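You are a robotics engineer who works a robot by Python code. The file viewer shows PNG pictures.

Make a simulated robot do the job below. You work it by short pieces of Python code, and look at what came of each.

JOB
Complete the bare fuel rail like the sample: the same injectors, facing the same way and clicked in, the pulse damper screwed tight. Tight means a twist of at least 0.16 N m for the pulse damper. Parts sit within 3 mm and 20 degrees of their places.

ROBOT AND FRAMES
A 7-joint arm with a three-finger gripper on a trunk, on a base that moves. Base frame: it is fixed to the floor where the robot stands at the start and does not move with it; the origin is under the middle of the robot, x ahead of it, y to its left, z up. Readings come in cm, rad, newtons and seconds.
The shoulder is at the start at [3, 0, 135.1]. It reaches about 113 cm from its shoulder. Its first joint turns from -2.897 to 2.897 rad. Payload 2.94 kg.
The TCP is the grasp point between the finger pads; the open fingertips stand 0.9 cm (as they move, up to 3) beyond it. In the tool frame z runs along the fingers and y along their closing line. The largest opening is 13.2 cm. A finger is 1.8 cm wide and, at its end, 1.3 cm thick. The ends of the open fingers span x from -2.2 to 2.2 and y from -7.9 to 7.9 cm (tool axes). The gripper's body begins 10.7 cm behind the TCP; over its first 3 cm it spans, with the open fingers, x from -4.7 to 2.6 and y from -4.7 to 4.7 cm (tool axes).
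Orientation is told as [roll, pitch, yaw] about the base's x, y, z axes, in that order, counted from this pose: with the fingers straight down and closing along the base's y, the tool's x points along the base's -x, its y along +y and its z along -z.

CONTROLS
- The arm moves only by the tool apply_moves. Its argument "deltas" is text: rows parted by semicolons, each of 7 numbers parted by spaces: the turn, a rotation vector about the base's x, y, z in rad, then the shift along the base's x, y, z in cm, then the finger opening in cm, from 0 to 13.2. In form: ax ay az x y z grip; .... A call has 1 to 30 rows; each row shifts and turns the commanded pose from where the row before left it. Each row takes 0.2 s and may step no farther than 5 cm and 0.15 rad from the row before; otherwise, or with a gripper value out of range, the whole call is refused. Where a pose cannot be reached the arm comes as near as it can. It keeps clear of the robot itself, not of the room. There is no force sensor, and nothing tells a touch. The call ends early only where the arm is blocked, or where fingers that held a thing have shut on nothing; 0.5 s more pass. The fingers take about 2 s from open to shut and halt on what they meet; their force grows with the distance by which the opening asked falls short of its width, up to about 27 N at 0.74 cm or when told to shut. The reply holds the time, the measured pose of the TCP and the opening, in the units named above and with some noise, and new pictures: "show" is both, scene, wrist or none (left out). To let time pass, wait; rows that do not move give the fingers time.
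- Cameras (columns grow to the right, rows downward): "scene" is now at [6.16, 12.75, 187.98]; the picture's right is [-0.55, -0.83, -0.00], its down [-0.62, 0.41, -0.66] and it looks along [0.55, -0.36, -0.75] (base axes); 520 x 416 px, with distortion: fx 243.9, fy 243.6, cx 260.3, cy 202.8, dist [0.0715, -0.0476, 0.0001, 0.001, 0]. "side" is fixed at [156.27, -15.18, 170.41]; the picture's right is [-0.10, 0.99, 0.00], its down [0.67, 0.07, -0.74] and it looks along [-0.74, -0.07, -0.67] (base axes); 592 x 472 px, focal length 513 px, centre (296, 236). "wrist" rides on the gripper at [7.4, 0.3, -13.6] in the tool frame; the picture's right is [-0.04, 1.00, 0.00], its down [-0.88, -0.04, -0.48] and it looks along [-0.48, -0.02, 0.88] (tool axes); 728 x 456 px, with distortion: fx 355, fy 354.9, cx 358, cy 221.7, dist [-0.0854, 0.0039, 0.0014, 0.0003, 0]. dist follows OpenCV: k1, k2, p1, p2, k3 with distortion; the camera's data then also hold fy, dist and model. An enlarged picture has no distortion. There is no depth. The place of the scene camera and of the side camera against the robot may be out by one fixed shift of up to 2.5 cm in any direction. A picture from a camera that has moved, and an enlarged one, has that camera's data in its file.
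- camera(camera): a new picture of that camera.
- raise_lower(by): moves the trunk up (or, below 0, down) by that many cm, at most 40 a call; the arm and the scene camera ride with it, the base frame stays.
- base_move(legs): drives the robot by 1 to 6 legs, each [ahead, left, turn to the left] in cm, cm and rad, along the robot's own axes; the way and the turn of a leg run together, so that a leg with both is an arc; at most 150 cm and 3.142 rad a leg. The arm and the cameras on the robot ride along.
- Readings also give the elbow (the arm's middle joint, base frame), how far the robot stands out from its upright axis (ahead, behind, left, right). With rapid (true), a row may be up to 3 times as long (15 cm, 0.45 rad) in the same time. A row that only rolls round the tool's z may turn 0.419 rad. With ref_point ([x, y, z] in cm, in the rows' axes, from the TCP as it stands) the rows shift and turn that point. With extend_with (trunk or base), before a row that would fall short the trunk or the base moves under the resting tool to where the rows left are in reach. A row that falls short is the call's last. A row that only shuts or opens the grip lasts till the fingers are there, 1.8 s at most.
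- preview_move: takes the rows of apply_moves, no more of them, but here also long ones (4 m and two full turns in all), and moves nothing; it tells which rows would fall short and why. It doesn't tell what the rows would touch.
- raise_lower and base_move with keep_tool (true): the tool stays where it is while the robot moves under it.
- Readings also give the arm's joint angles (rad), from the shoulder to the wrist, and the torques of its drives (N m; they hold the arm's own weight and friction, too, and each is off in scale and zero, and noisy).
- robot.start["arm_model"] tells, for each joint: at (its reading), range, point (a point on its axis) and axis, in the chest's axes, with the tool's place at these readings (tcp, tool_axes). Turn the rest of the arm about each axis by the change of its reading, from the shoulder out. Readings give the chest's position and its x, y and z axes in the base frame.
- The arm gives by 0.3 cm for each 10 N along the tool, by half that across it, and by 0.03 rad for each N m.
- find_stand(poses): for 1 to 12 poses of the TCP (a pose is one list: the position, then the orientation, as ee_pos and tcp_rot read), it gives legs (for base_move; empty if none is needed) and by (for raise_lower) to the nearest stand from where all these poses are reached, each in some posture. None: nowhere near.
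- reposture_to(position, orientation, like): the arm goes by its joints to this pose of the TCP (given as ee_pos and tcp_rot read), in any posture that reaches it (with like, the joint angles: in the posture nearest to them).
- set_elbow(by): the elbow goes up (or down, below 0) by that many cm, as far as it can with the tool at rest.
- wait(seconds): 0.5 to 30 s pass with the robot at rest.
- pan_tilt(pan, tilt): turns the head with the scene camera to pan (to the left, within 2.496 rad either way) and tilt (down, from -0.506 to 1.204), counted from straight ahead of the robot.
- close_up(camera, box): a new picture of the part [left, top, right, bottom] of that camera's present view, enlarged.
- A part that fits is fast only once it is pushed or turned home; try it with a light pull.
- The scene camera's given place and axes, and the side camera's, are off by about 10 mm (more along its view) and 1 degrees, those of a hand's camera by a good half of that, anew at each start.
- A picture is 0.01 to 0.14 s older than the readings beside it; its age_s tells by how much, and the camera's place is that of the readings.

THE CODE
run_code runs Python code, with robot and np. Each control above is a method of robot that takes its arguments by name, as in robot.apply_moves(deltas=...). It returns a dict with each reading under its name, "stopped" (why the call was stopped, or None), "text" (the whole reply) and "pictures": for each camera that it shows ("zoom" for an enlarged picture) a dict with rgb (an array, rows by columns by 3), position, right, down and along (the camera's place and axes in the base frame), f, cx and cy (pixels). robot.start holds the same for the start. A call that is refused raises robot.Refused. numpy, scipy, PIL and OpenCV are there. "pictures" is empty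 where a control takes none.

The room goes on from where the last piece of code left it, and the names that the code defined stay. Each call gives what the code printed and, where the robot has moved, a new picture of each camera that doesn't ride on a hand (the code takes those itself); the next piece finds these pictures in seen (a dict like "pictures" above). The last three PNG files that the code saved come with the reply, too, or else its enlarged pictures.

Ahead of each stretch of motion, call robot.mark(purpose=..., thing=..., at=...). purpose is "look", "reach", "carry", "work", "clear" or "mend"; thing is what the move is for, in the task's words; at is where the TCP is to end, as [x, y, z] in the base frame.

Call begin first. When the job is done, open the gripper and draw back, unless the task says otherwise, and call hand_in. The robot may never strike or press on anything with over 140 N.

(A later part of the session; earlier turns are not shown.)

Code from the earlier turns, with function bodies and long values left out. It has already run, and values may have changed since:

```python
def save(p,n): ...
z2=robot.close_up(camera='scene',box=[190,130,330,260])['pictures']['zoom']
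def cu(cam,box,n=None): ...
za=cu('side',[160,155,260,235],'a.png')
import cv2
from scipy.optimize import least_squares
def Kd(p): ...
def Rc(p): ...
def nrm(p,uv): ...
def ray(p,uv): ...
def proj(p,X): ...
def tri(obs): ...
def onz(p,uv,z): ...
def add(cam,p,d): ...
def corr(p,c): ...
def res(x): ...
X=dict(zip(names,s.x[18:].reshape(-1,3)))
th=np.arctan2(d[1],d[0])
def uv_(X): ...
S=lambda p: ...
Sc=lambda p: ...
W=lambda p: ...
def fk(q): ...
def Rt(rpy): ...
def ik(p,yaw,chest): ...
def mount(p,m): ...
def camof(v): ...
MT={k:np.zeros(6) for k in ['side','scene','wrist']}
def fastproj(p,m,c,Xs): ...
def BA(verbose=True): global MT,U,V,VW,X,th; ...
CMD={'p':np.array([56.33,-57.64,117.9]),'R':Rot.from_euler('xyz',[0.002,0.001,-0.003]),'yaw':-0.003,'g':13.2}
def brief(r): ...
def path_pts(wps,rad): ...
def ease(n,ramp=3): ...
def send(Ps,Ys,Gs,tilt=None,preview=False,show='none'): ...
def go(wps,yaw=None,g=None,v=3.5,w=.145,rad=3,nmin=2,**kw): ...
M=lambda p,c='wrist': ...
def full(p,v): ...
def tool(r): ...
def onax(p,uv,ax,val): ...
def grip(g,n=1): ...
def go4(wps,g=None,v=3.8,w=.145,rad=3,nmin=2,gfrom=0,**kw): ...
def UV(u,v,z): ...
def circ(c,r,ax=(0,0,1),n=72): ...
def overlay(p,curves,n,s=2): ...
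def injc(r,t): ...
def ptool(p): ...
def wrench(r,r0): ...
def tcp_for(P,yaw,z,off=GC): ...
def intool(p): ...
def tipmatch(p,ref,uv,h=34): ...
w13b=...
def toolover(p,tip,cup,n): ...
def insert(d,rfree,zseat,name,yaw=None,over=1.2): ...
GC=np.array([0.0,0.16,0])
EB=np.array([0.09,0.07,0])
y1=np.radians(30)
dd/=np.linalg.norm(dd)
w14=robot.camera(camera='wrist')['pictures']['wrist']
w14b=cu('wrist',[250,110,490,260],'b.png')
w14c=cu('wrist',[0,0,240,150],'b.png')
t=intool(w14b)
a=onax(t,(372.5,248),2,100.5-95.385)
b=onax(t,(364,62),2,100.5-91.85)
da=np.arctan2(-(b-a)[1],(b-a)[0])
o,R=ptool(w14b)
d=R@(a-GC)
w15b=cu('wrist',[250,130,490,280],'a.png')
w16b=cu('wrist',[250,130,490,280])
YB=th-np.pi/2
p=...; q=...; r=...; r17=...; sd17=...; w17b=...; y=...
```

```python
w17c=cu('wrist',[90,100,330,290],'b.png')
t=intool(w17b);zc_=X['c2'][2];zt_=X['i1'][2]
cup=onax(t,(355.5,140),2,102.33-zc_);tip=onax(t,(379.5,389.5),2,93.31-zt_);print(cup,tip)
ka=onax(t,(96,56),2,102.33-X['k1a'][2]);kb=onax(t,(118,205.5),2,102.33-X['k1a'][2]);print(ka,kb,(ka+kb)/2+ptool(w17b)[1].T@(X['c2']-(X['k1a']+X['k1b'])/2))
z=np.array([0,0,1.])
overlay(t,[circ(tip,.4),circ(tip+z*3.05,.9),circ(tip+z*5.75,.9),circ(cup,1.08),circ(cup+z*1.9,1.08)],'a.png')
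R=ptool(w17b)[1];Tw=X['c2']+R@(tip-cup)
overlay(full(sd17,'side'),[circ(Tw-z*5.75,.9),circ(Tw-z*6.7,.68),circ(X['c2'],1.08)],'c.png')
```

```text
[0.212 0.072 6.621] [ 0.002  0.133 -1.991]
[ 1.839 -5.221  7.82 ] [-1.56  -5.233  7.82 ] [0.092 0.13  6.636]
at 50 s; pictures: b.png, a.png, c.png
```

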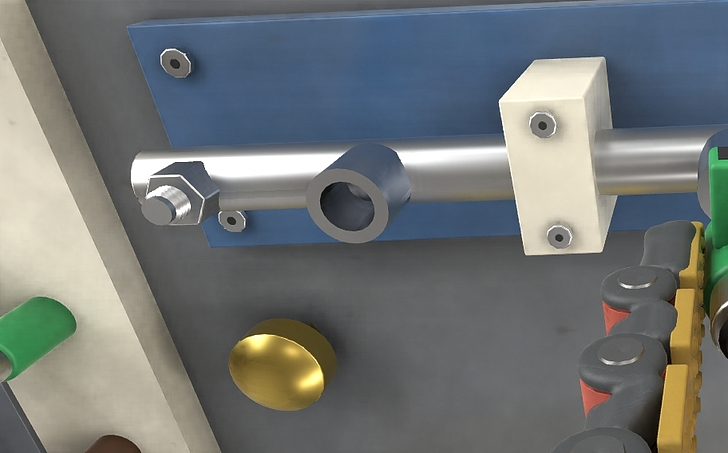

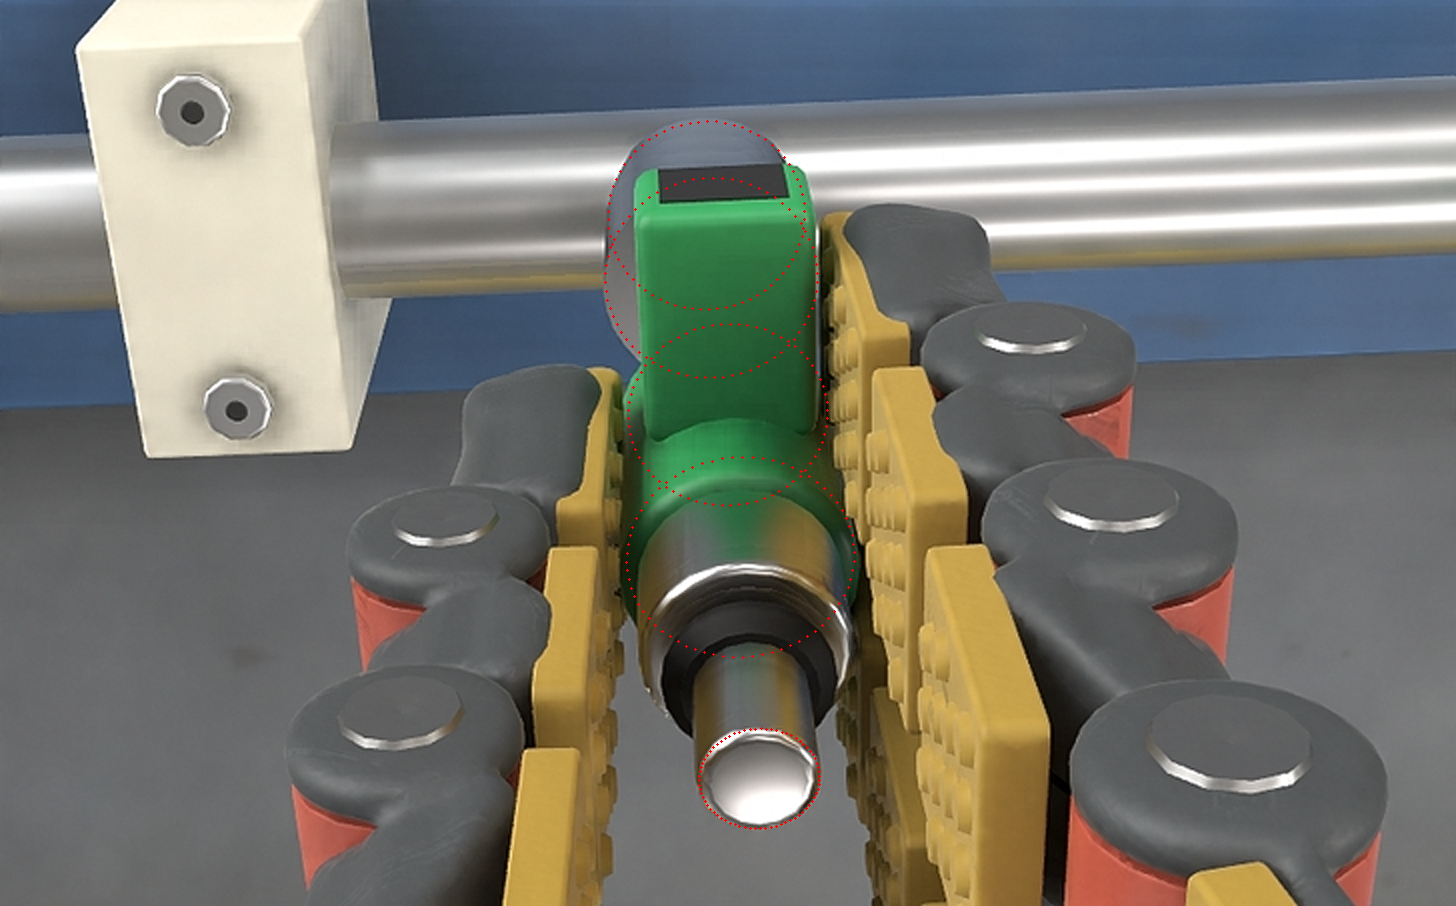

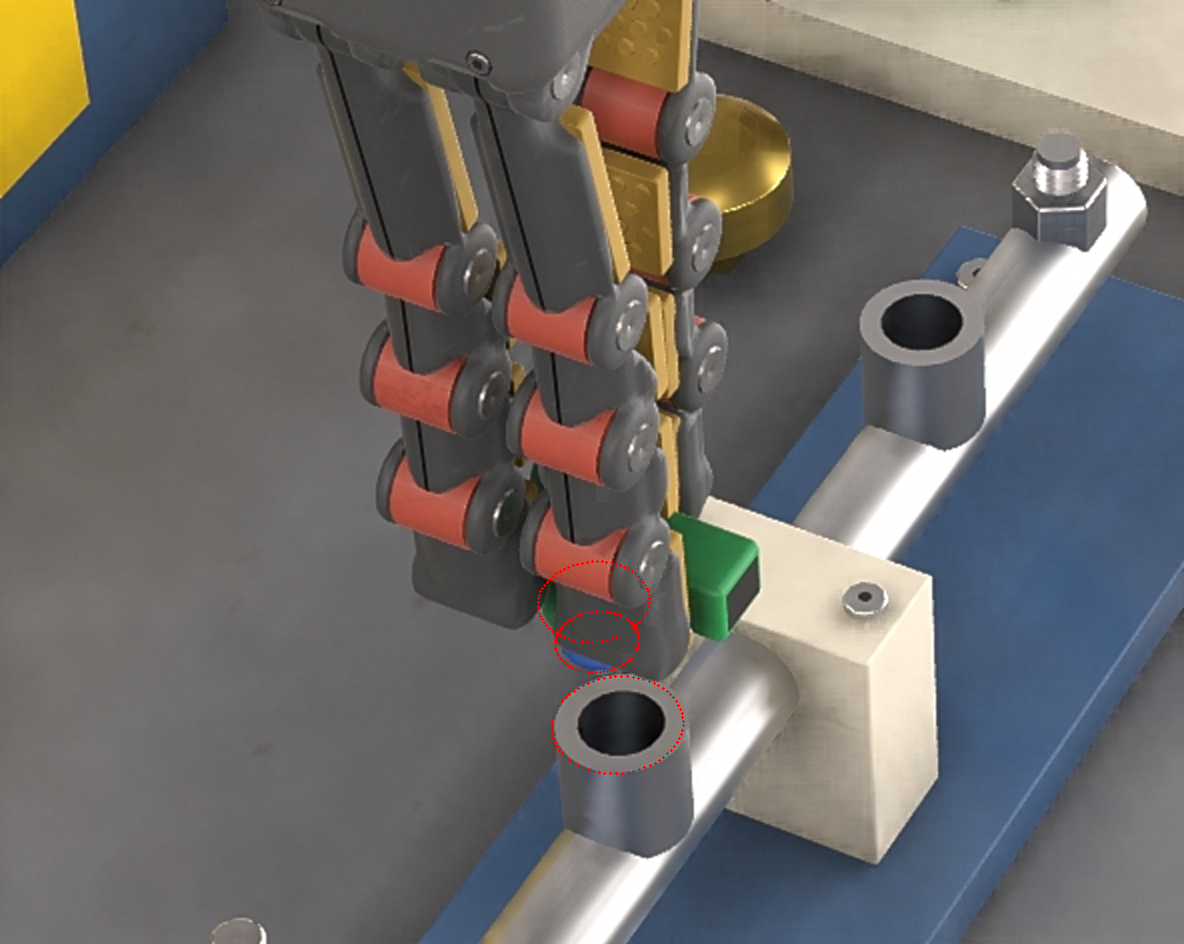

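```python
add('w17',w17c,dict(b1=(175,64),b2=(231,220.5),stud=(156.5,211),c1=(347.5,206.5),k1a=(542,125),k1b=(559,237.5)))
d=ptool(w17b)[1]@np.array([0.14,-0.02,0]);print(d)
res3=insert(d,r17,99.46,'third green injector',over=1.0)
sd=cu('side',[205,222,305,302],'c.png')
```

```text
[0.032 0.138 0.   ]
{'time_s': 51.7, 'ee_pos': [90.62, -28.94, 99.78], 'tcp_rot': [0.006, 0.003, -1.939], 'width': 1.8, 'joint angles': [0.318, 0.464, 0.684, 1.459, 0.009, 0.524, 1.611], 'joint torques': [1.46, -31.05, -20.56, -10.1, 0.05, 0.28, 0.37], 'stopped': None}
cmd [ 90.518 -28.917  99.81 ] -1.941 err [ 0.102 -0.023 -0.03 ]
entered [ 6.511 -2.159 -3.307  1.102  1.144  0.203]
{'time_s': 52.8, 'ee_pos': [90.66, -28.99, 99.26], 'tcp_rot': [0.006, 0.001, -1.938], 'width': 1.8, 'joint angles': [0.316, 0.485, 0.682, 1.443, 0.003, 0.524, 1.614], 'joint torques': [-0.75, -20.54, -14.18, -8.83, 0.51, -1.3, 0.13], 'stopped': None}
cmd [ 90.518 -28.917  98.46 ] -1.941 err [ 0.142 -0.073  0.8  ]
press [-2.262 -2.849 18.893  0.541  0.778 -0.047]
{'time_s': 53.4, 'ee_pos': [90.66, -28.99, 99.26], 'tcp_rot': [0.006, -0.001, -1.938], 'width': 1.8, 'joint angles': [0.316, 0.475, 0.684, 1.452, 0.002, 0.52, 1.616], 'joint torques': [0.57, -32.66, -23.12, -13.19, 0.44, 0.09, 0.12], 'stopped': None}
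cmd [ 90.518 -28.917  99.68 ] -1.941 err [ 0.142 -0.073 -0.42 ]
pull [-0.712 -0.948 -4.558 -0.314 -0.229 -0.063]
z pressed 99.32987041371251 pulled 99.33049768619233
at 53 s; pictures: scene, side, a.png, b.png, c.png
```

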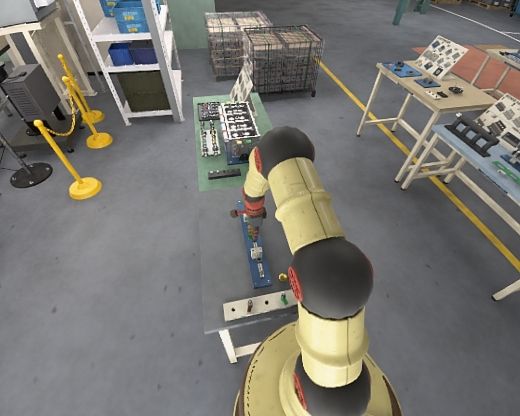

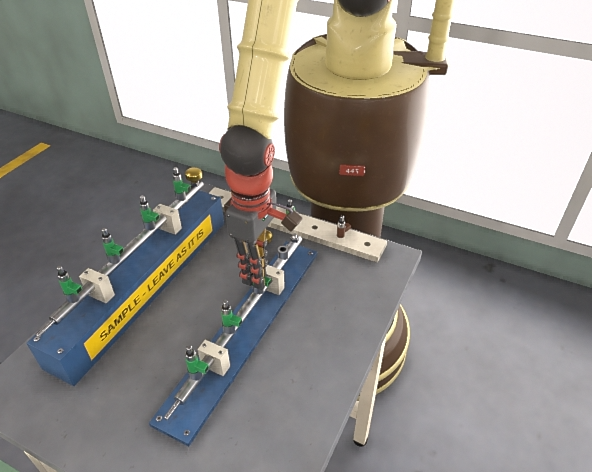

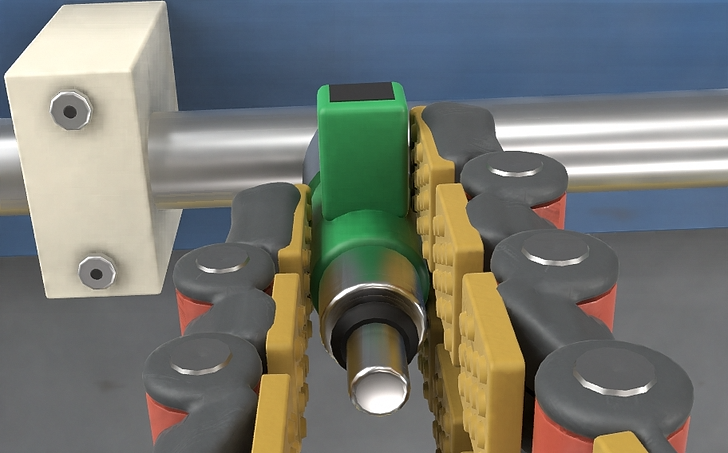

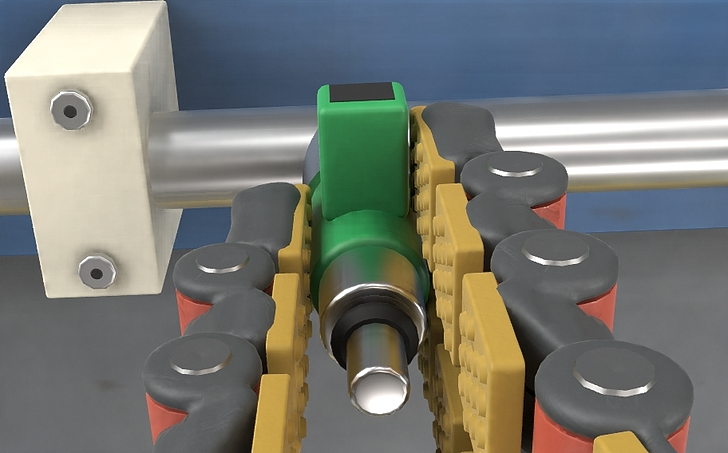

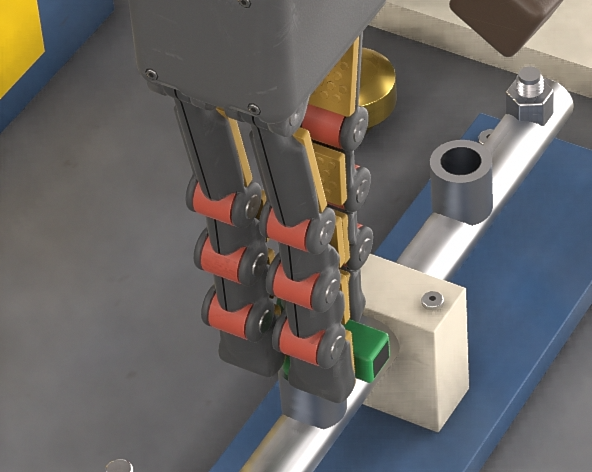

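```python
BA(False);print({k:X[k] for k in ['i4','c1','c2','stud']},MT['wrist'])
t=intool(w17b);tip=onax(t,(379.5,389.5),2,93.31-X['i1'][2]);print(tip);GC=np.r_[tip[:2],0]
p=CMD['p'];y=CMD['yaw']
y4=np.radians(-5);q=tcp_for(X['i4'],y4,100.5,GC)-EB
dd=(p-q);dd[2]=0;dd/=np.linalg.norm(dd)
wp=[[p[0],p[1],108,y],[*(q+dd*3)[:2],104,y4],[*q,y4]]
print(robot.preview_move(deltas="0 0 0 0 0 8 3.6;0 0 %f %f %f -4 3.6;0 0 0 0 0 -10.5 3.6"%(y4-y,*(q-p)[:2]))['text'])
robot.mark(purpose='clear',thing='third green injector',at=[p[0],p[1],106.5])
grip(3.6)
robot.mark(purpose='reach',thing='fourth green injector',at=[q[0],q[1],93.3])
r=r18=go4(wp,v=3.8,rad=3)
w18=robot.camera(camera='wrist')['pictures']['wrist'];save(w18,'a.png')
w18b=cu('wrist',[250,110,490,260],'b.png');sd18=cu('side',[205,222,305,302],'c.png')
print(ptool(w18)[0],proj(M(w18b),X['i4']))
```

```text
{'i4': array([ 63.778, -25.481,  95.286]), 'c1': array([ 80.775, -25.102,  95.698]), 'c2': array([ 90.758, -29.007,  95.693]), 'stud': array([ 75.72 , -23.147,  95.451])} [-0.632 -0.499 -0.35  -0.002  0.005  0.001]
[-0.041  0.122 -1.98 ]
every row is in reach
{'time_s': 54.4, 'ee_pos': [90.64, -28.81, 99.61], 'tcp_rot': [0.004, 0.003, -1.946], 'width': 3.6, 'joint angles': [0.316, 0.469, 0.684, 1.456, 0.003, 0.524, 1.625], 'joint torques': [0.71, -31.84, -20.89, -11.47, 0.27, -0.03, 0.19], 'stopped': None}
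cmd [ 90.518 -28.917  99.68 ] -1.941 err [ 0.122  0.107 -0.07 ]
{'time_s': 59.2, 'ee_pos': [63.56, -25.61, 100.37], 'tcp_rot': [0.004, -0.001, -0.086], 'width': 3.6, 'joint angles': [0.492, 0.002, 0.927, 2.056, 0.026, 0.159, -0.435], 'joint torques': [1.46, -16.93, -15.39, -6.5, 0.3, 0.18, 0.13], 'stopped': None}
cmd [ 63.636 -25.669 100.5  ] -0.0873 err [-0.076  0.059 -0.13 ]
[ 63.501 -25.774 100.541] [[370.705 246.811]]
at 59 s; pictures: scene, side, a.png, b.png, c.png
```

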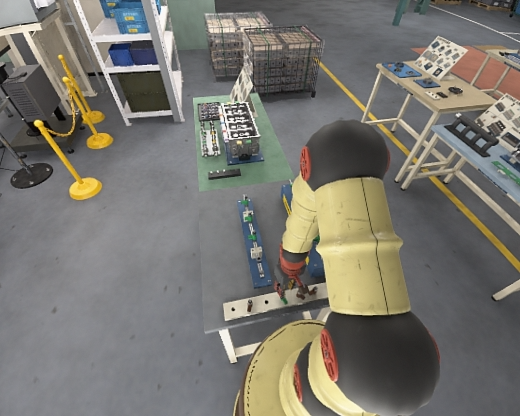

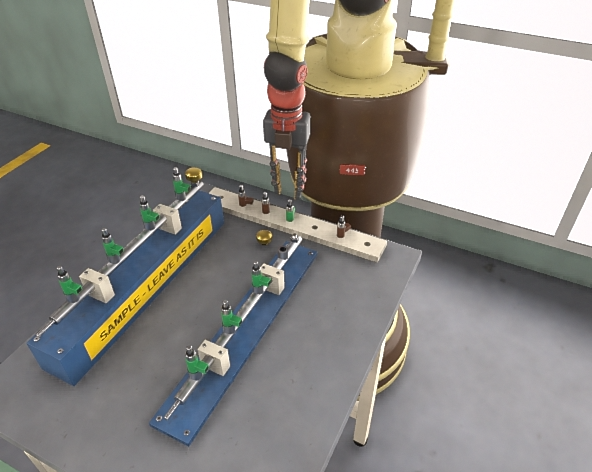

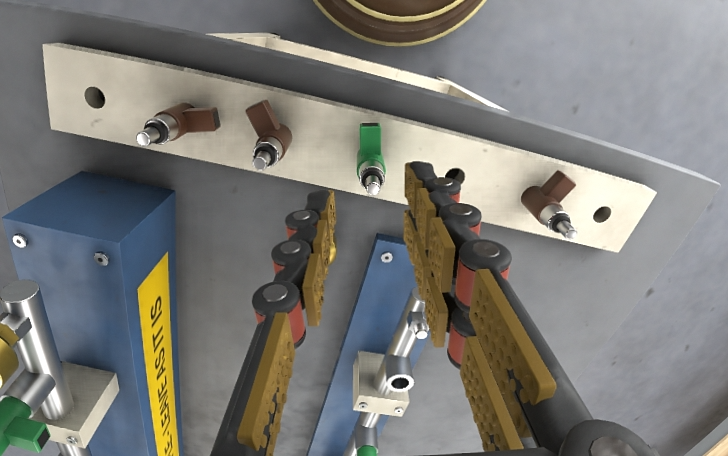

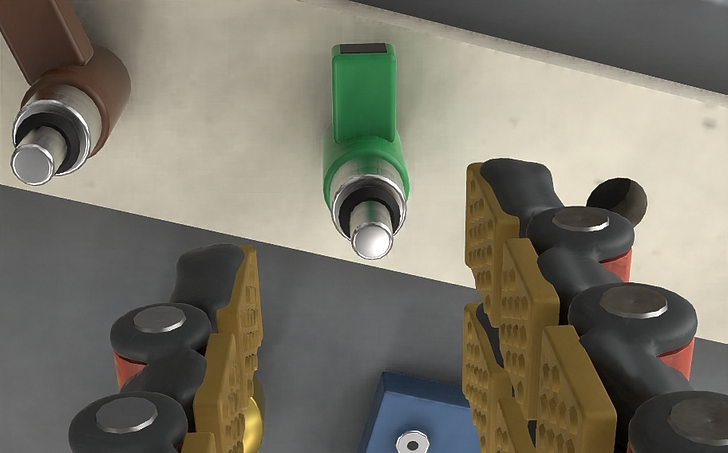

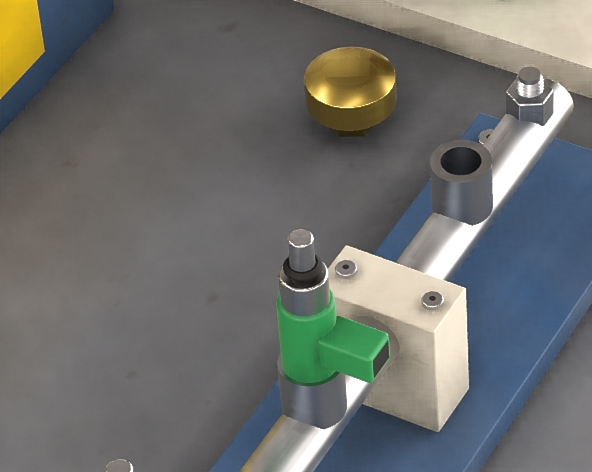

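```python
t=intool(w18b);a=onax(t,(372.5,241),2,100.47-X['i4'][2]);b=onax(t,(364,54),2,100.47-91.76);da=np.arctan2(-(b-a)[1],(b-a)[0]);print(a,b-a,np.degrees(da))
add('w18',w18b,dict(i4=(372.5,241),i5=(32,164.5),b2=(412.5,446)))
o,R=ptool(w18b);d=R@(a-GC);d[2]=0;print(d)
p=CMD['p']+d*.9
r=r19=go([[p[0],p[1],98.3],[p[0],p[1],93.25]],yaw=CMD['yaw']+da,v=2.2)
w19b=cu('wrist',[250,130,490,280],'a.png');print(ptool(w19b)[0])
```

```text
[-0.101  0.343  5.184] [2.757 0.034 3.526] -0.7022683735435504
[0.077 0.224 0.   ]
{'time_s': 60.9, 'ee_pos': [63.82, -25.62, 93.22], 'tcp_rot': [0.002, 0.004, -0.096], 'width': 3.6, 'joint angles': [0.483, 0.152, 1.052, 1.909, 0.073, 0.03, -0.464], 'joint torques': [1.25, -19.85, -15.17, -3.86, 0.2, 0.05, 0.16], 'stopped': None}
cmd [ 63.706 -25.468  93.25 ] -0.0995 err [ 0.114 -0.152 -0.03 ]
[ 63.619 -25.647  93.198]
at 61 s; pictures: scene, side, a.png
```

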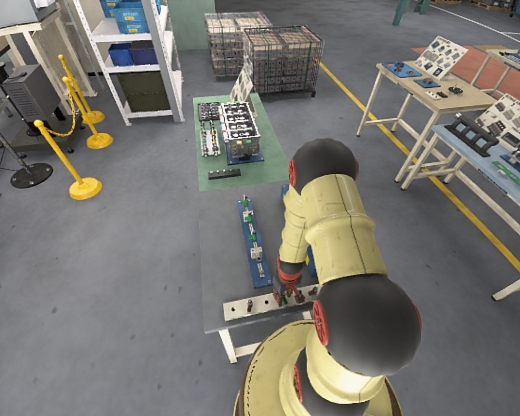

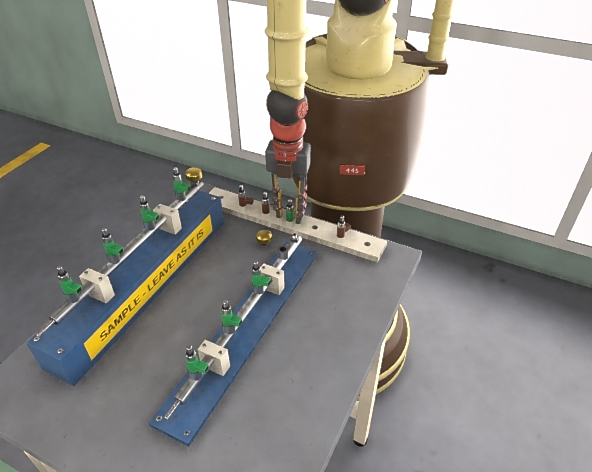

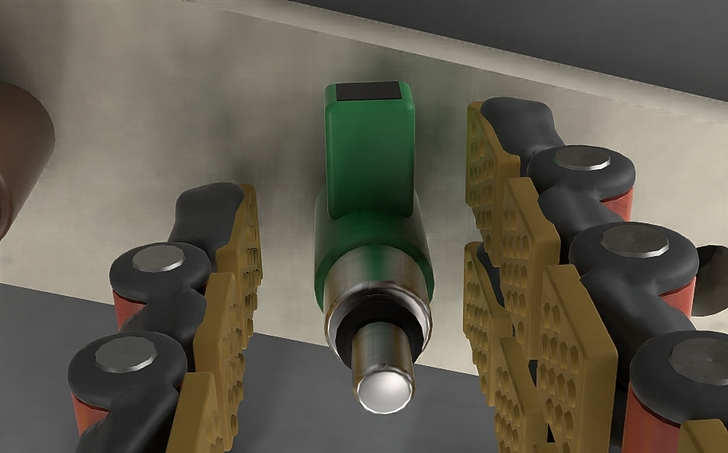

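```python
r=r20=grip(0.85);w20b=cu('wrist',[250,130,490,280]);print(ptool(w20b)[0])
YB=th-np.pi/2
if 1.6<r['width']<2.0:
    p=CMD['p'];y=CMD['yaw'];q=np.array([90.54,-28.95,102.4])+(X['c1']-X['c2'])
    robot.mark(purpose='carry',thing='fourth green injector',at=[q[0],q[1],99.3])
    r=r21=go4([[p[0],p[1],98,y],[*(p+(q-p)*.15)[:2],104.5,y+(YB-y)*.35],[q[0],q[1],104.5,YB],[*q,YB]],v=3.8,rad=3)
    w21=robot.camera(camera='wrist')['pictures']['wrist'];save(w21,'c.png')
    w21b=cu('wrist',[250,130,490,280],'a.png');sd21=cu('side',[230,190,330,270],'b.png')
    print(ptool(w21b)[0],proj(M(w21b),X['c1']))
```

```text
{'time_s': 61.8, 'ee_pos': [63.85, -25.61, 93.18], 'tcp_rot': [0.002, 0.003, -0.101], 'width': 1.78, 'joint angles': [0.483, 0.161, 1.042, 1.915, 0.063, 0.026, -0.449], 'joint torques': [0.53, -19.82, -15.34, -4.36, 0.07, 0.04, 0.15], 'stopped': None}
cmd [ 63.706 -25.468  93.25 ] -0.0995 err [ 0.144 -0.142 -0.07 ]
[ 63.675 -25.427  93.247]
{'time_s': 65.8, 'ee_pos': [80.62, -25.05, 102.41], 'tcp_rot': [0.0, 0.007, -1.942], 'width': 1.78, 'joint angles': [0.311, 0.192, 0.822, 1.703, 0.021, 0.421, 1.607], 'joint torques': [1.06, -24.37, -20.01, -9.29, 0.14, -0.08, 0.16], 'stopped': None}
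cmd [ 80.557 -25.044 102.405] -1.9404 err [ 0.063 -0.006  0.005]
[ 80.564 -25.184 102.484] [[360.024 140.18 ]]
at 66 s; pictures: scene, side, c.png, a.png, b.png
```

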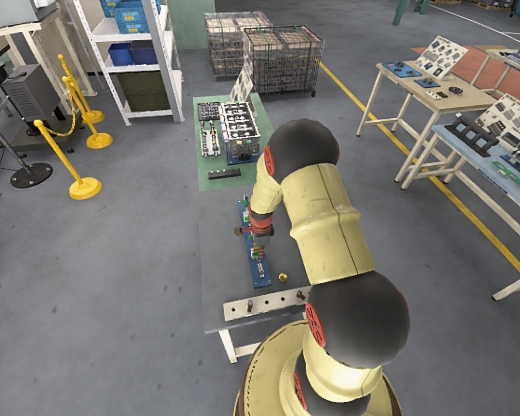

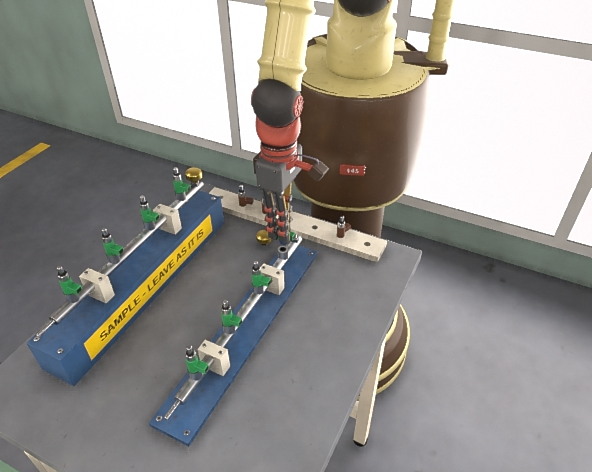

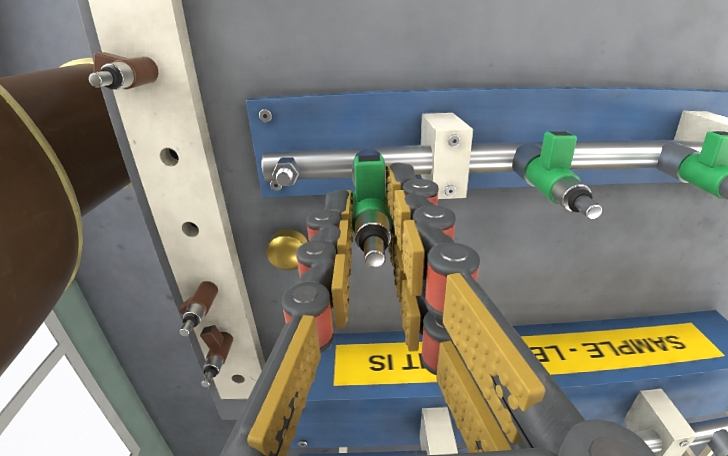

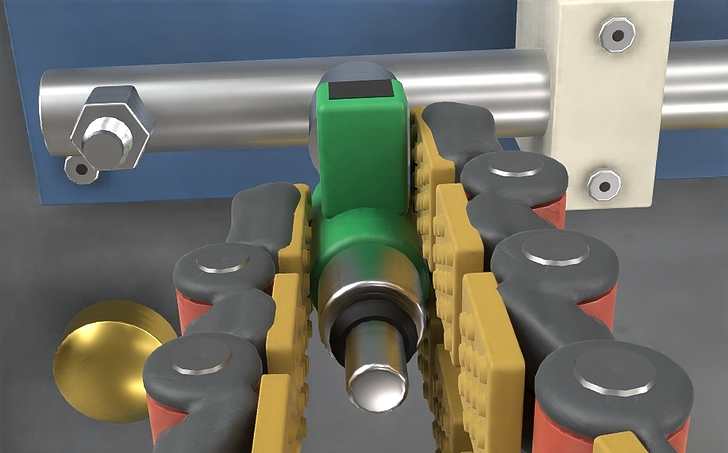

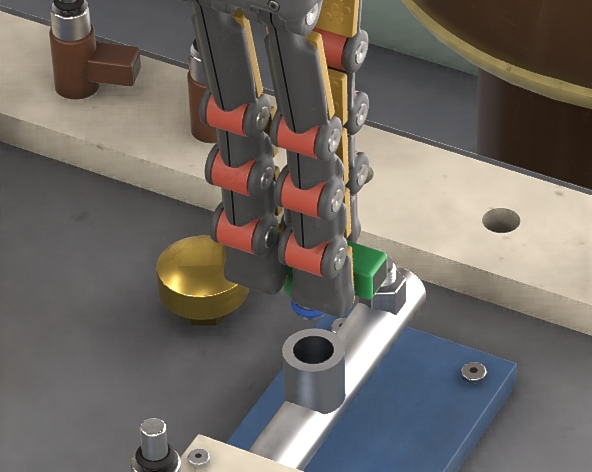

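```python
t=intool(w21b);zz=102.43;R=ptool(w21b)[1]
cup=onax(t,(361.5,142.5),2,zz-X['c1'][2]);tip=onax(t,(377.5,389),2,93.22-X['i4'][2]);print(cup,tip)
for k,uv in dict(k1a=(618,36),k1b=(604.5,186.5),stud=(102.5,150)).items():
    print(k,onax(t,uv,2,zz-X[k][2])+Rt([0,0,YB]).T@(X['c1']-X[k]))
overlay(t,[circ(tip,.4),circ(tip+z*3.05,.9),circ(tip+z*5.75,.9),circ(cup,1.08),circ(cup+z*1.9,1.08)],'a.png')
Tw=X['c1']+R@(tip-cup)
overlay(full(sd21,'side'),[circ(Tw-z*5.75,.9),circ(Tw-z*6.7,.68),circ(X['c1'],1.08)],'c.png')
```

```text
[0.075 0.184 6.732] [ 0.028  0.093 -2.066]
k1a [0.021 0.211 6.732]
k1b [0.03  0.215 6.732]
stud [0.055 0.219 6.732]
at 66 s; pictures: a.png, c.png
```

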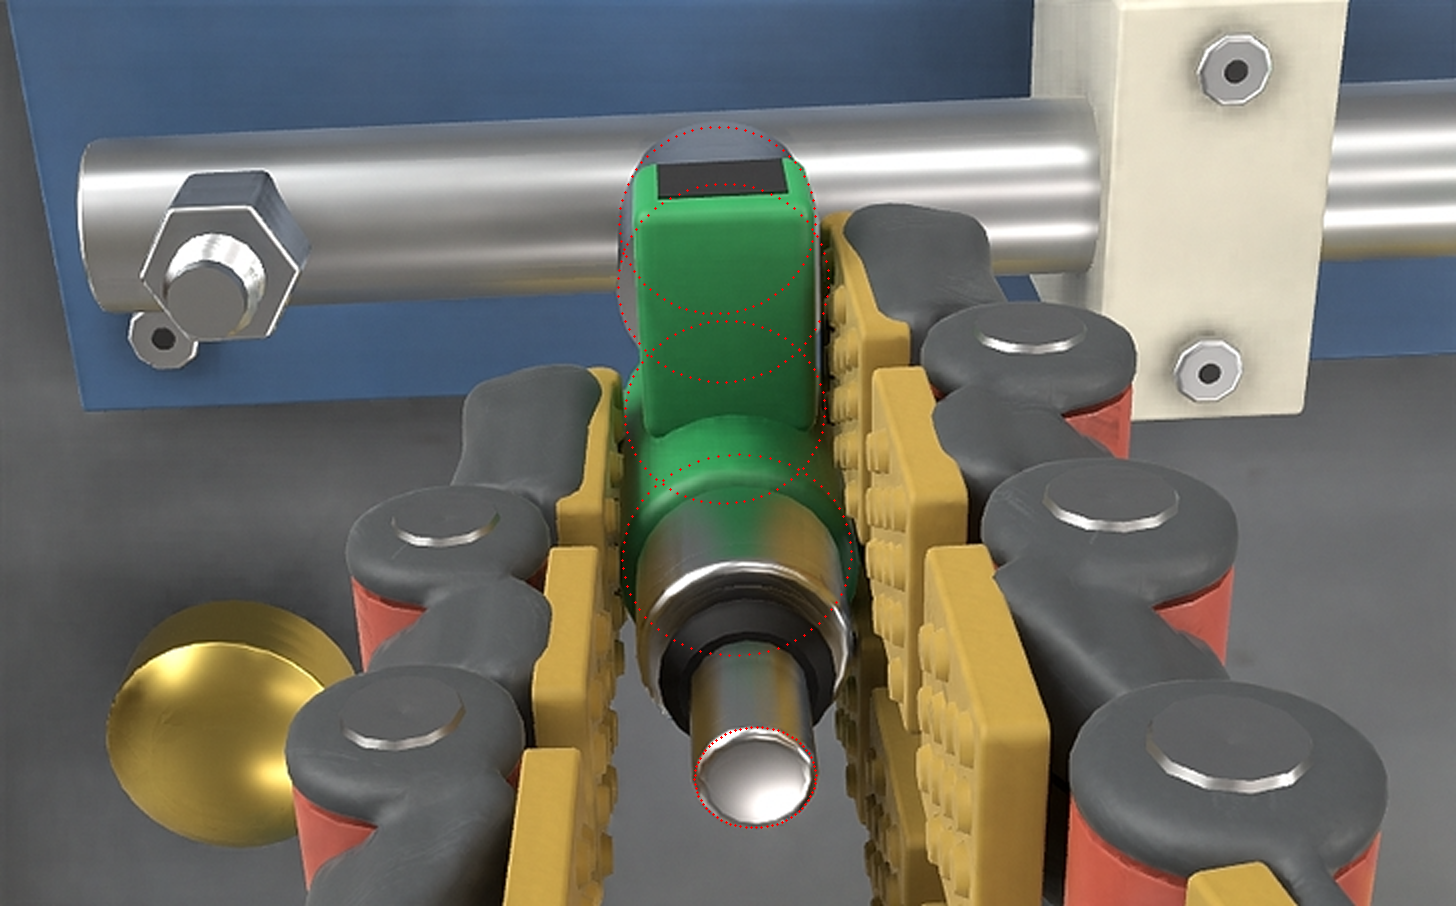

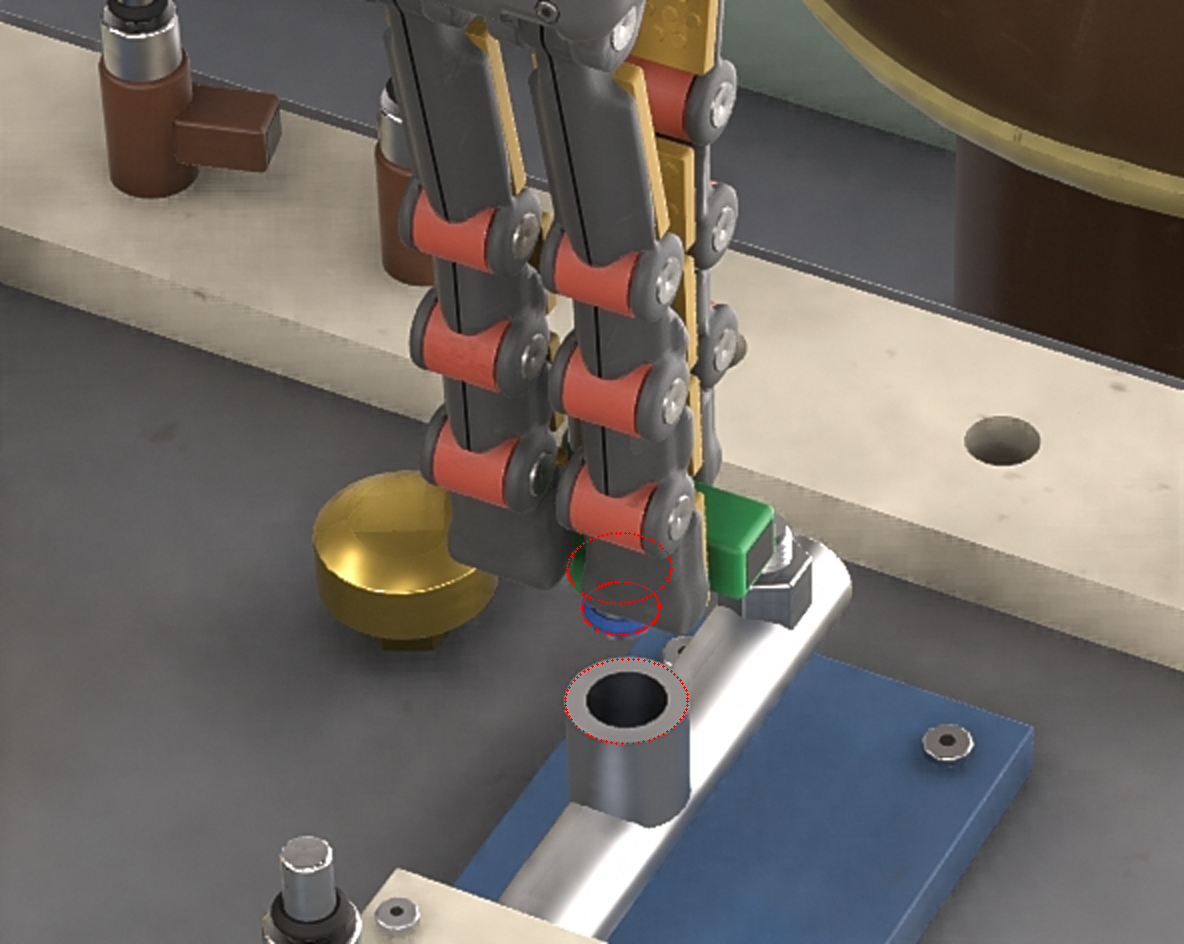

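```python
add('w21',w21b,dict(k1a=(618,36),k1b=(604.5,186.5),stud=(102.5,150),b2=(81.5,169.5)))
d=ptool(w21b)[1]@np.array([0.02,0.07,0]);print(d)
res4=insert(d,r21,99.35,'fourth green injector',over=.75)
sd=cu('side',[230,190,330,270],'c.png')
```

```text
[ 0.072 -0.007  0.   ]
{'time_s': 67.4, 'ee_pos': [80.7, -25.12, 99.5], 'tcp_rot': [-0.003, 0.0, -1.94], 'width': 1.78, 'joint angles': [0.305, 0.248, 0.843, 1.672, 0.002, 0.377, 1.63], 'joint torques': [1.38, -24.91, -19.6, -10.16, -0.08, 0.06, 0.12], 'stopped': None}
cmd [ 80.63  -25.051  99.7  ] -1.9404 err [ 0.07  -0.069 -0.2  ]
entered [-0.919  1.101 -0.27   0.138 -0.525 -0.038]
{'time_s': 68.0, 'ee_pos': [80.77, -25.18, 99.33], 'tcp_rot': [0.003, -0.002, -1.94], 'width': 1.78, 'joint angles': [0.305, 0.258, 0.843, 1.662, 0.0, 0.375, 1.634], 'joint torques': [0.56, -16.55, -12.92, -7.72, 0.15, -0.62, 0.19], 'stopped': None}
cmd [ 80.63  -25.051  98.6  ] -1.9404 err [ 0.14  -0.129  0.73 ]
press [-3.333 -0.108 19.346  0.258 -0.357  0.033]
{'time_s': 68.7, 'ee_pos': [80.77, -25.19, 99.33], 'tcp_rot': [0.002, 0.0, -1.94], 'width': 1.78, 'joint angles': [0.305, 0.25, 0.843, 1.672, 0.002, 0.372, 1.632], 'joint torques': [1.71, -28.29, -21.38, -10.28, 0.01, 0.01, 0.02], 'stopped': None}
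cmd [ 80.63  -25.051  99.738] -1.9404 err [ 0.14  -0.139 -0.408]
pull [ 3.313  0.73  -7.978 -0.228  0.794 -0.144]
z pressed 99.38779861394937 pulled 99.39121072435216
at 69 s; pictures: scene, side, a.png, b.png, c.png
```

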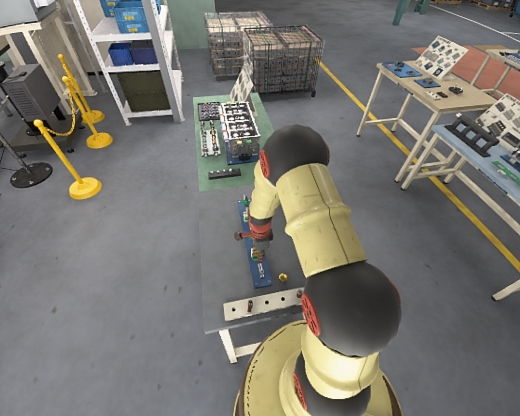

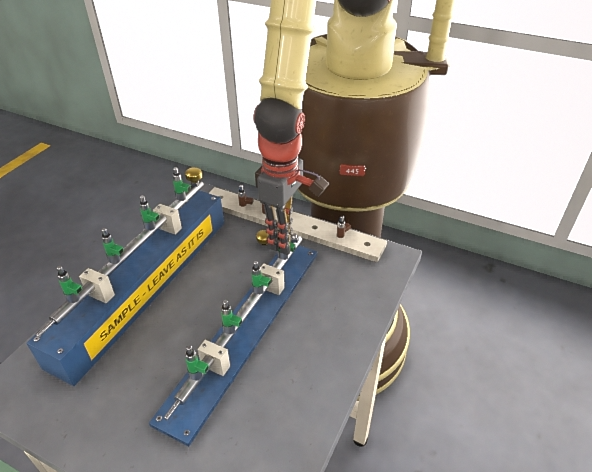

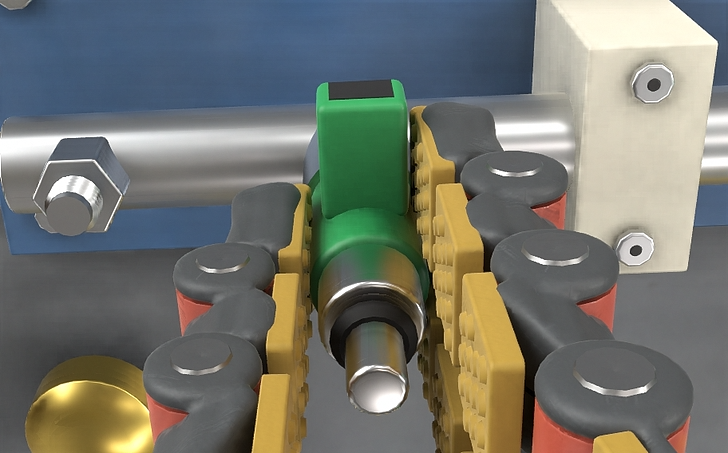

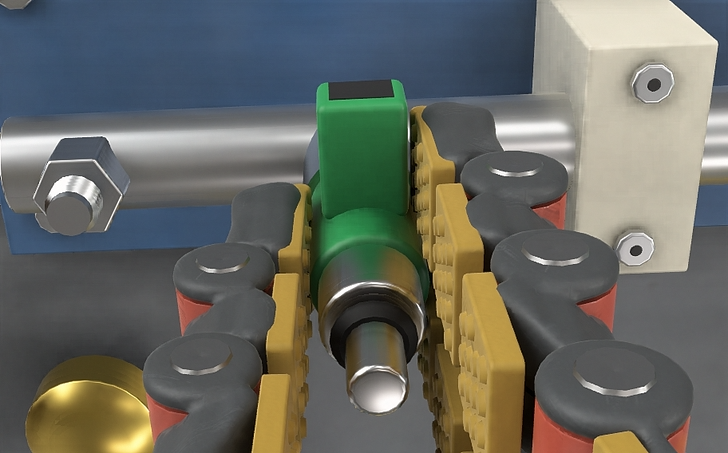

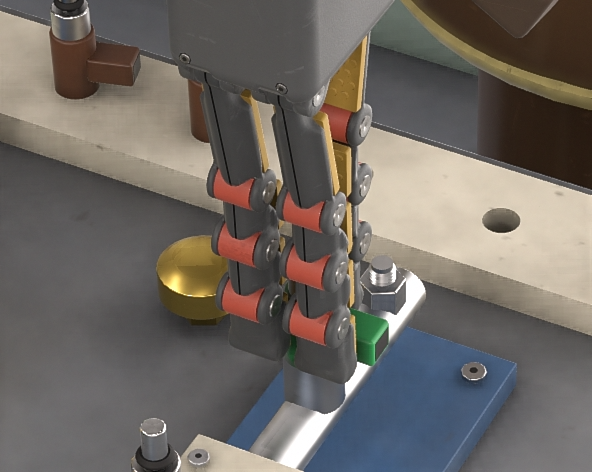

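```python
BA(False);print({k:X[k] for k in ['c1','stud','b1','sb','i4']},MT['wrist'])
def cdist(p,c,r,uv):
    q=proj(p,circ(c,r,n=1500));return np.min(np.linalg.norm(q-uv,axis=1))*(1 if cv2.pointPolygonTest(q.astype(np.float32),(float(uv[0]),float(uv[1])),False)<0 else -1)
def rdist(p,c,r,uv): return np.linalg.norm((onz(p,uv,c[2])-c)[:2])-r
D=[(full(sd18,'side'),[(304,79),(396,78),(350,108),(350,47.5)],[(351,131)]),(full(w21b,'w21'),[(53,369),(108,321),(108,423)],[(118,300)]),(full(w17c,'w17'),[(229,363),(325,380),(270,333),(290,410)],[(285,319),(336,360)])]
def f(x): return [rdist(p,np.array([x[0],x[1],x[2+j]]),x[4],uv) for p,*L in D for j in (0,1) for uv in L[j]]
s=least_squares(f,[70.6,-30.7,90.5,89.3,1.8]);DM=s.x;print(DM,s.fun,uv_(DM[:3]))
sp=X['stud']+(X['sb']-X['b1']);pa=full(za,'side');dz=X['sb'][2]-X['b1'][2]
s2=least_squares(lambda x:[rdist(pa,np.array([sp[0],sp[1],x[j]]),DM[4],uv) for j,L in enumerate([[(198,130),(198,74)],[(202,156)]]) for uv in L],[104,103]);print('sample',s2.x-dz,s2.fun)
print('table',tri([(full(z2,'scene0'),(58,389)),(full(robot.start['pictures']['side'],'side'),(422,251))]))
cs=[circ([*DM[:2],DM[2]],DM[4]),circ([*DM[:2],DM[3]],DM[4]),circ([*DM[:2],88.0],.85),circ(X['stud'],.45),circ(X['stud']-z*.8,.92)]
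overlay(full(sd18,'side'),cs,'a.png')
overlay(pa,[circ([*sp[:2],s2.x[0]],DM[4]),circ([*sp[:2],s2.x[1]],DM[4]),circ(sp-z*.8,.92)],'b.png')
print(robot.preview_move(deltas="0 0 0.4 0 0 0 1")['text'])
```

```text
{'c1': array([ 80.771, -25.109,  95.66 ]), 'stud': array([ 75.715, -23.151,  95.413]), 'b1': array([ 74.768, -19.805,  89.347]), 'sb': array([ 65.735, -43.112,  96.314]), 'i4': array([ 63.764, -25.477,  95.244])} [-0.645 -0.507 -0.319 -0.002  0.005  0.001]
[ 70.818 -30.734  90.269  89.105   1.789] [ 0.014  0.007 -0.039  0.003  0.017  0.007 -0.014  0.005  0.017 -0.017  0.023  0.04  -0.018 -0.031 -0.015] [77.138 -3.073 90.269]
sample [97.103 95.887] [0.049 0.047 0.   ]
table (array([70.238,  5.598, 87.686]), array([0.051, 0.051]))
every row is in reach
at 69 s; pictures: scene, side, a.png, b.png
```

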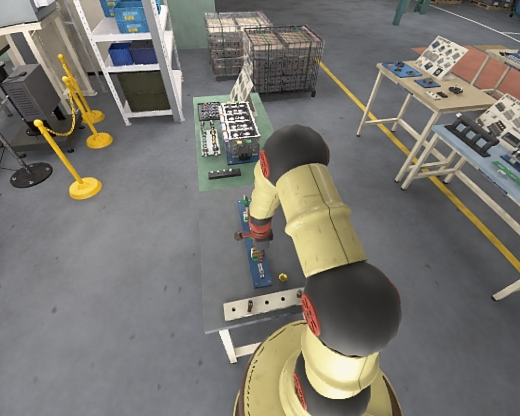

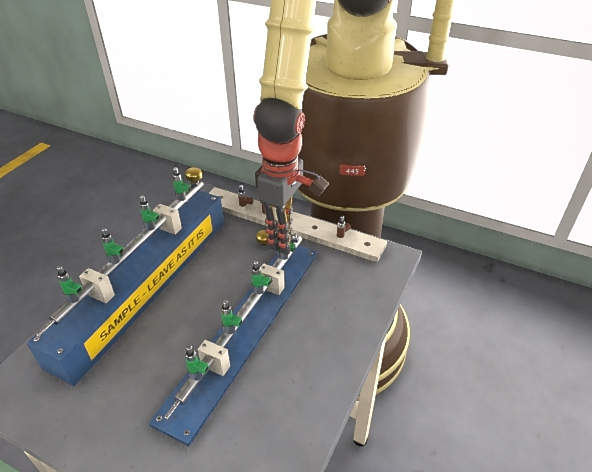

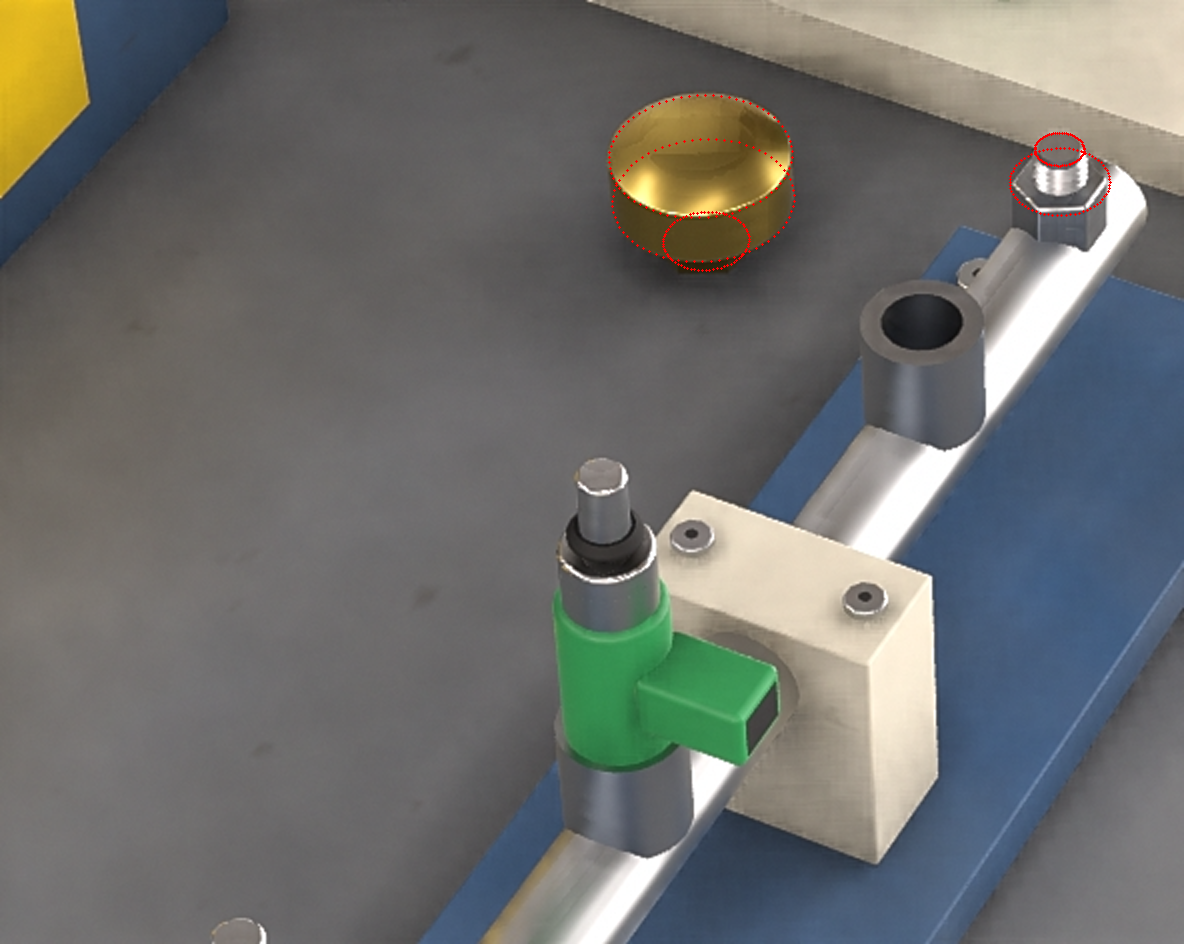

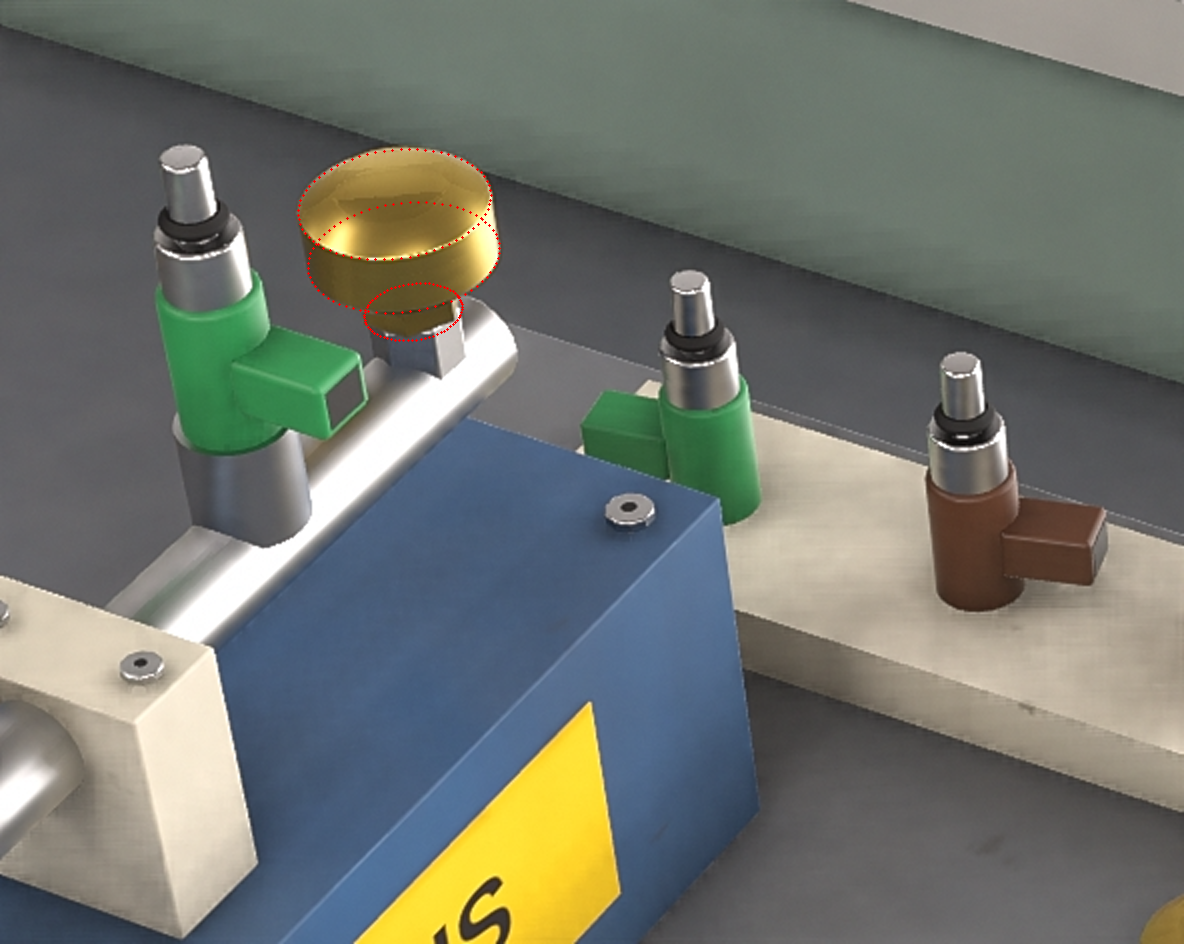

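```python
t=intool(w21b);GC=np.r_[onax(t,(378.5,390),2,93.25-X['i4'][2])[:2],0];print(GC)
for n,uv,x in [('g1',(221,258),.95),('g2',(199,354),.95),('f1',(515,163),2.25),('f2',(556,247),2.25)]: print(n,onax(t,uv,0,x+GC[0]))
p=CMD['p'];y=CMD['yaw']
yd=np.radians(69);q=tcp_for(DM[:3],yd,97.0,GC)-np.array([.06,0,0])
robot.mark(purpose='clear',thing='fourth green injector',at=[p[0],p[1],106.5])
grip(3.6)
robot.mark(purpose='reach',thing='pulse damper',at=[q[0],q[1],91.6])
wp=[[p[0],p[1],107.5,y],[q[0],q[1],104,yd],[*q,yd]]
try: r=go4(wp,v=3.5,w=.26,rad=2.5,g=5.2,gfrom=7);FAST=True
except robot.Refused as e:
    print(e);FAST=False;r=go4(wp,v=3.8,w=.148,rad=2.5,g=5.2,gfrom=7)
r22=r
w22=robot.camera(camera='wrist')['pictures']['wrist'];save(w22,'a.png')
w22b=cu('wrist',[250,110,490,260]);sd22=cu('side',[230,190,330,270],'c.png')
overlay(M(w22b),[circ([*DM[:2],DM[2]],DM[4]),circ([*DM[:2],DM[3]],DM[4])],'b.png');print(ptool(w22)[0])
```

```text
[-0.02   0.094  0.   ]
g1 [ 0.93  -2.095  0.168]
g2 [ 0.93  -2.155 -2.432]
f1 [2.23  2.159 0.193]
f2 [ 2.23   2.222 -2.424]
{'time_s': 69.9, 'ee_pos': [80.72, -25.15, 99.56], 'tcp_rot': [-0.001, 0.0, -1.94], 'width': 3.57, 'joint angles': [0.305, 0.246, 0.841, 1.672, 0.002, 0.377, 1.632], 'joint torques': [1.23, -25.46, -19.35, -8.86, 0.26, -0.15, 0.18], 'stopped': None}
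cmd [ 80.63  -25.051  99.738] -1.9404 err [ 0.09  -0.099 -0.178]
row 4 steps farther than a row can; nothing moved
{'time_s': 76.0, 'ee_pos': [70.92, -30.9, 97.04], 'tcp_rot': [0.002, -0.001, 1.201], 'width': 5.14, 'joint angles': [0.518, 0.192, 0.923, 1.791, 0.007, 0.234, -1.73], 'joint torques': [0.02, -22.75, -17.87, -7.05, 0.05, 0.05, 0.15], 'stopped': None}
cmd [ 70.839 -30.786  97.   ] 1.2043 err [ 0.081 -0.114  0.04 ]
[ 70.998 -30.93   97.068]
at 76 s; pictures: scene, side, a.png, c.png, b.png
```

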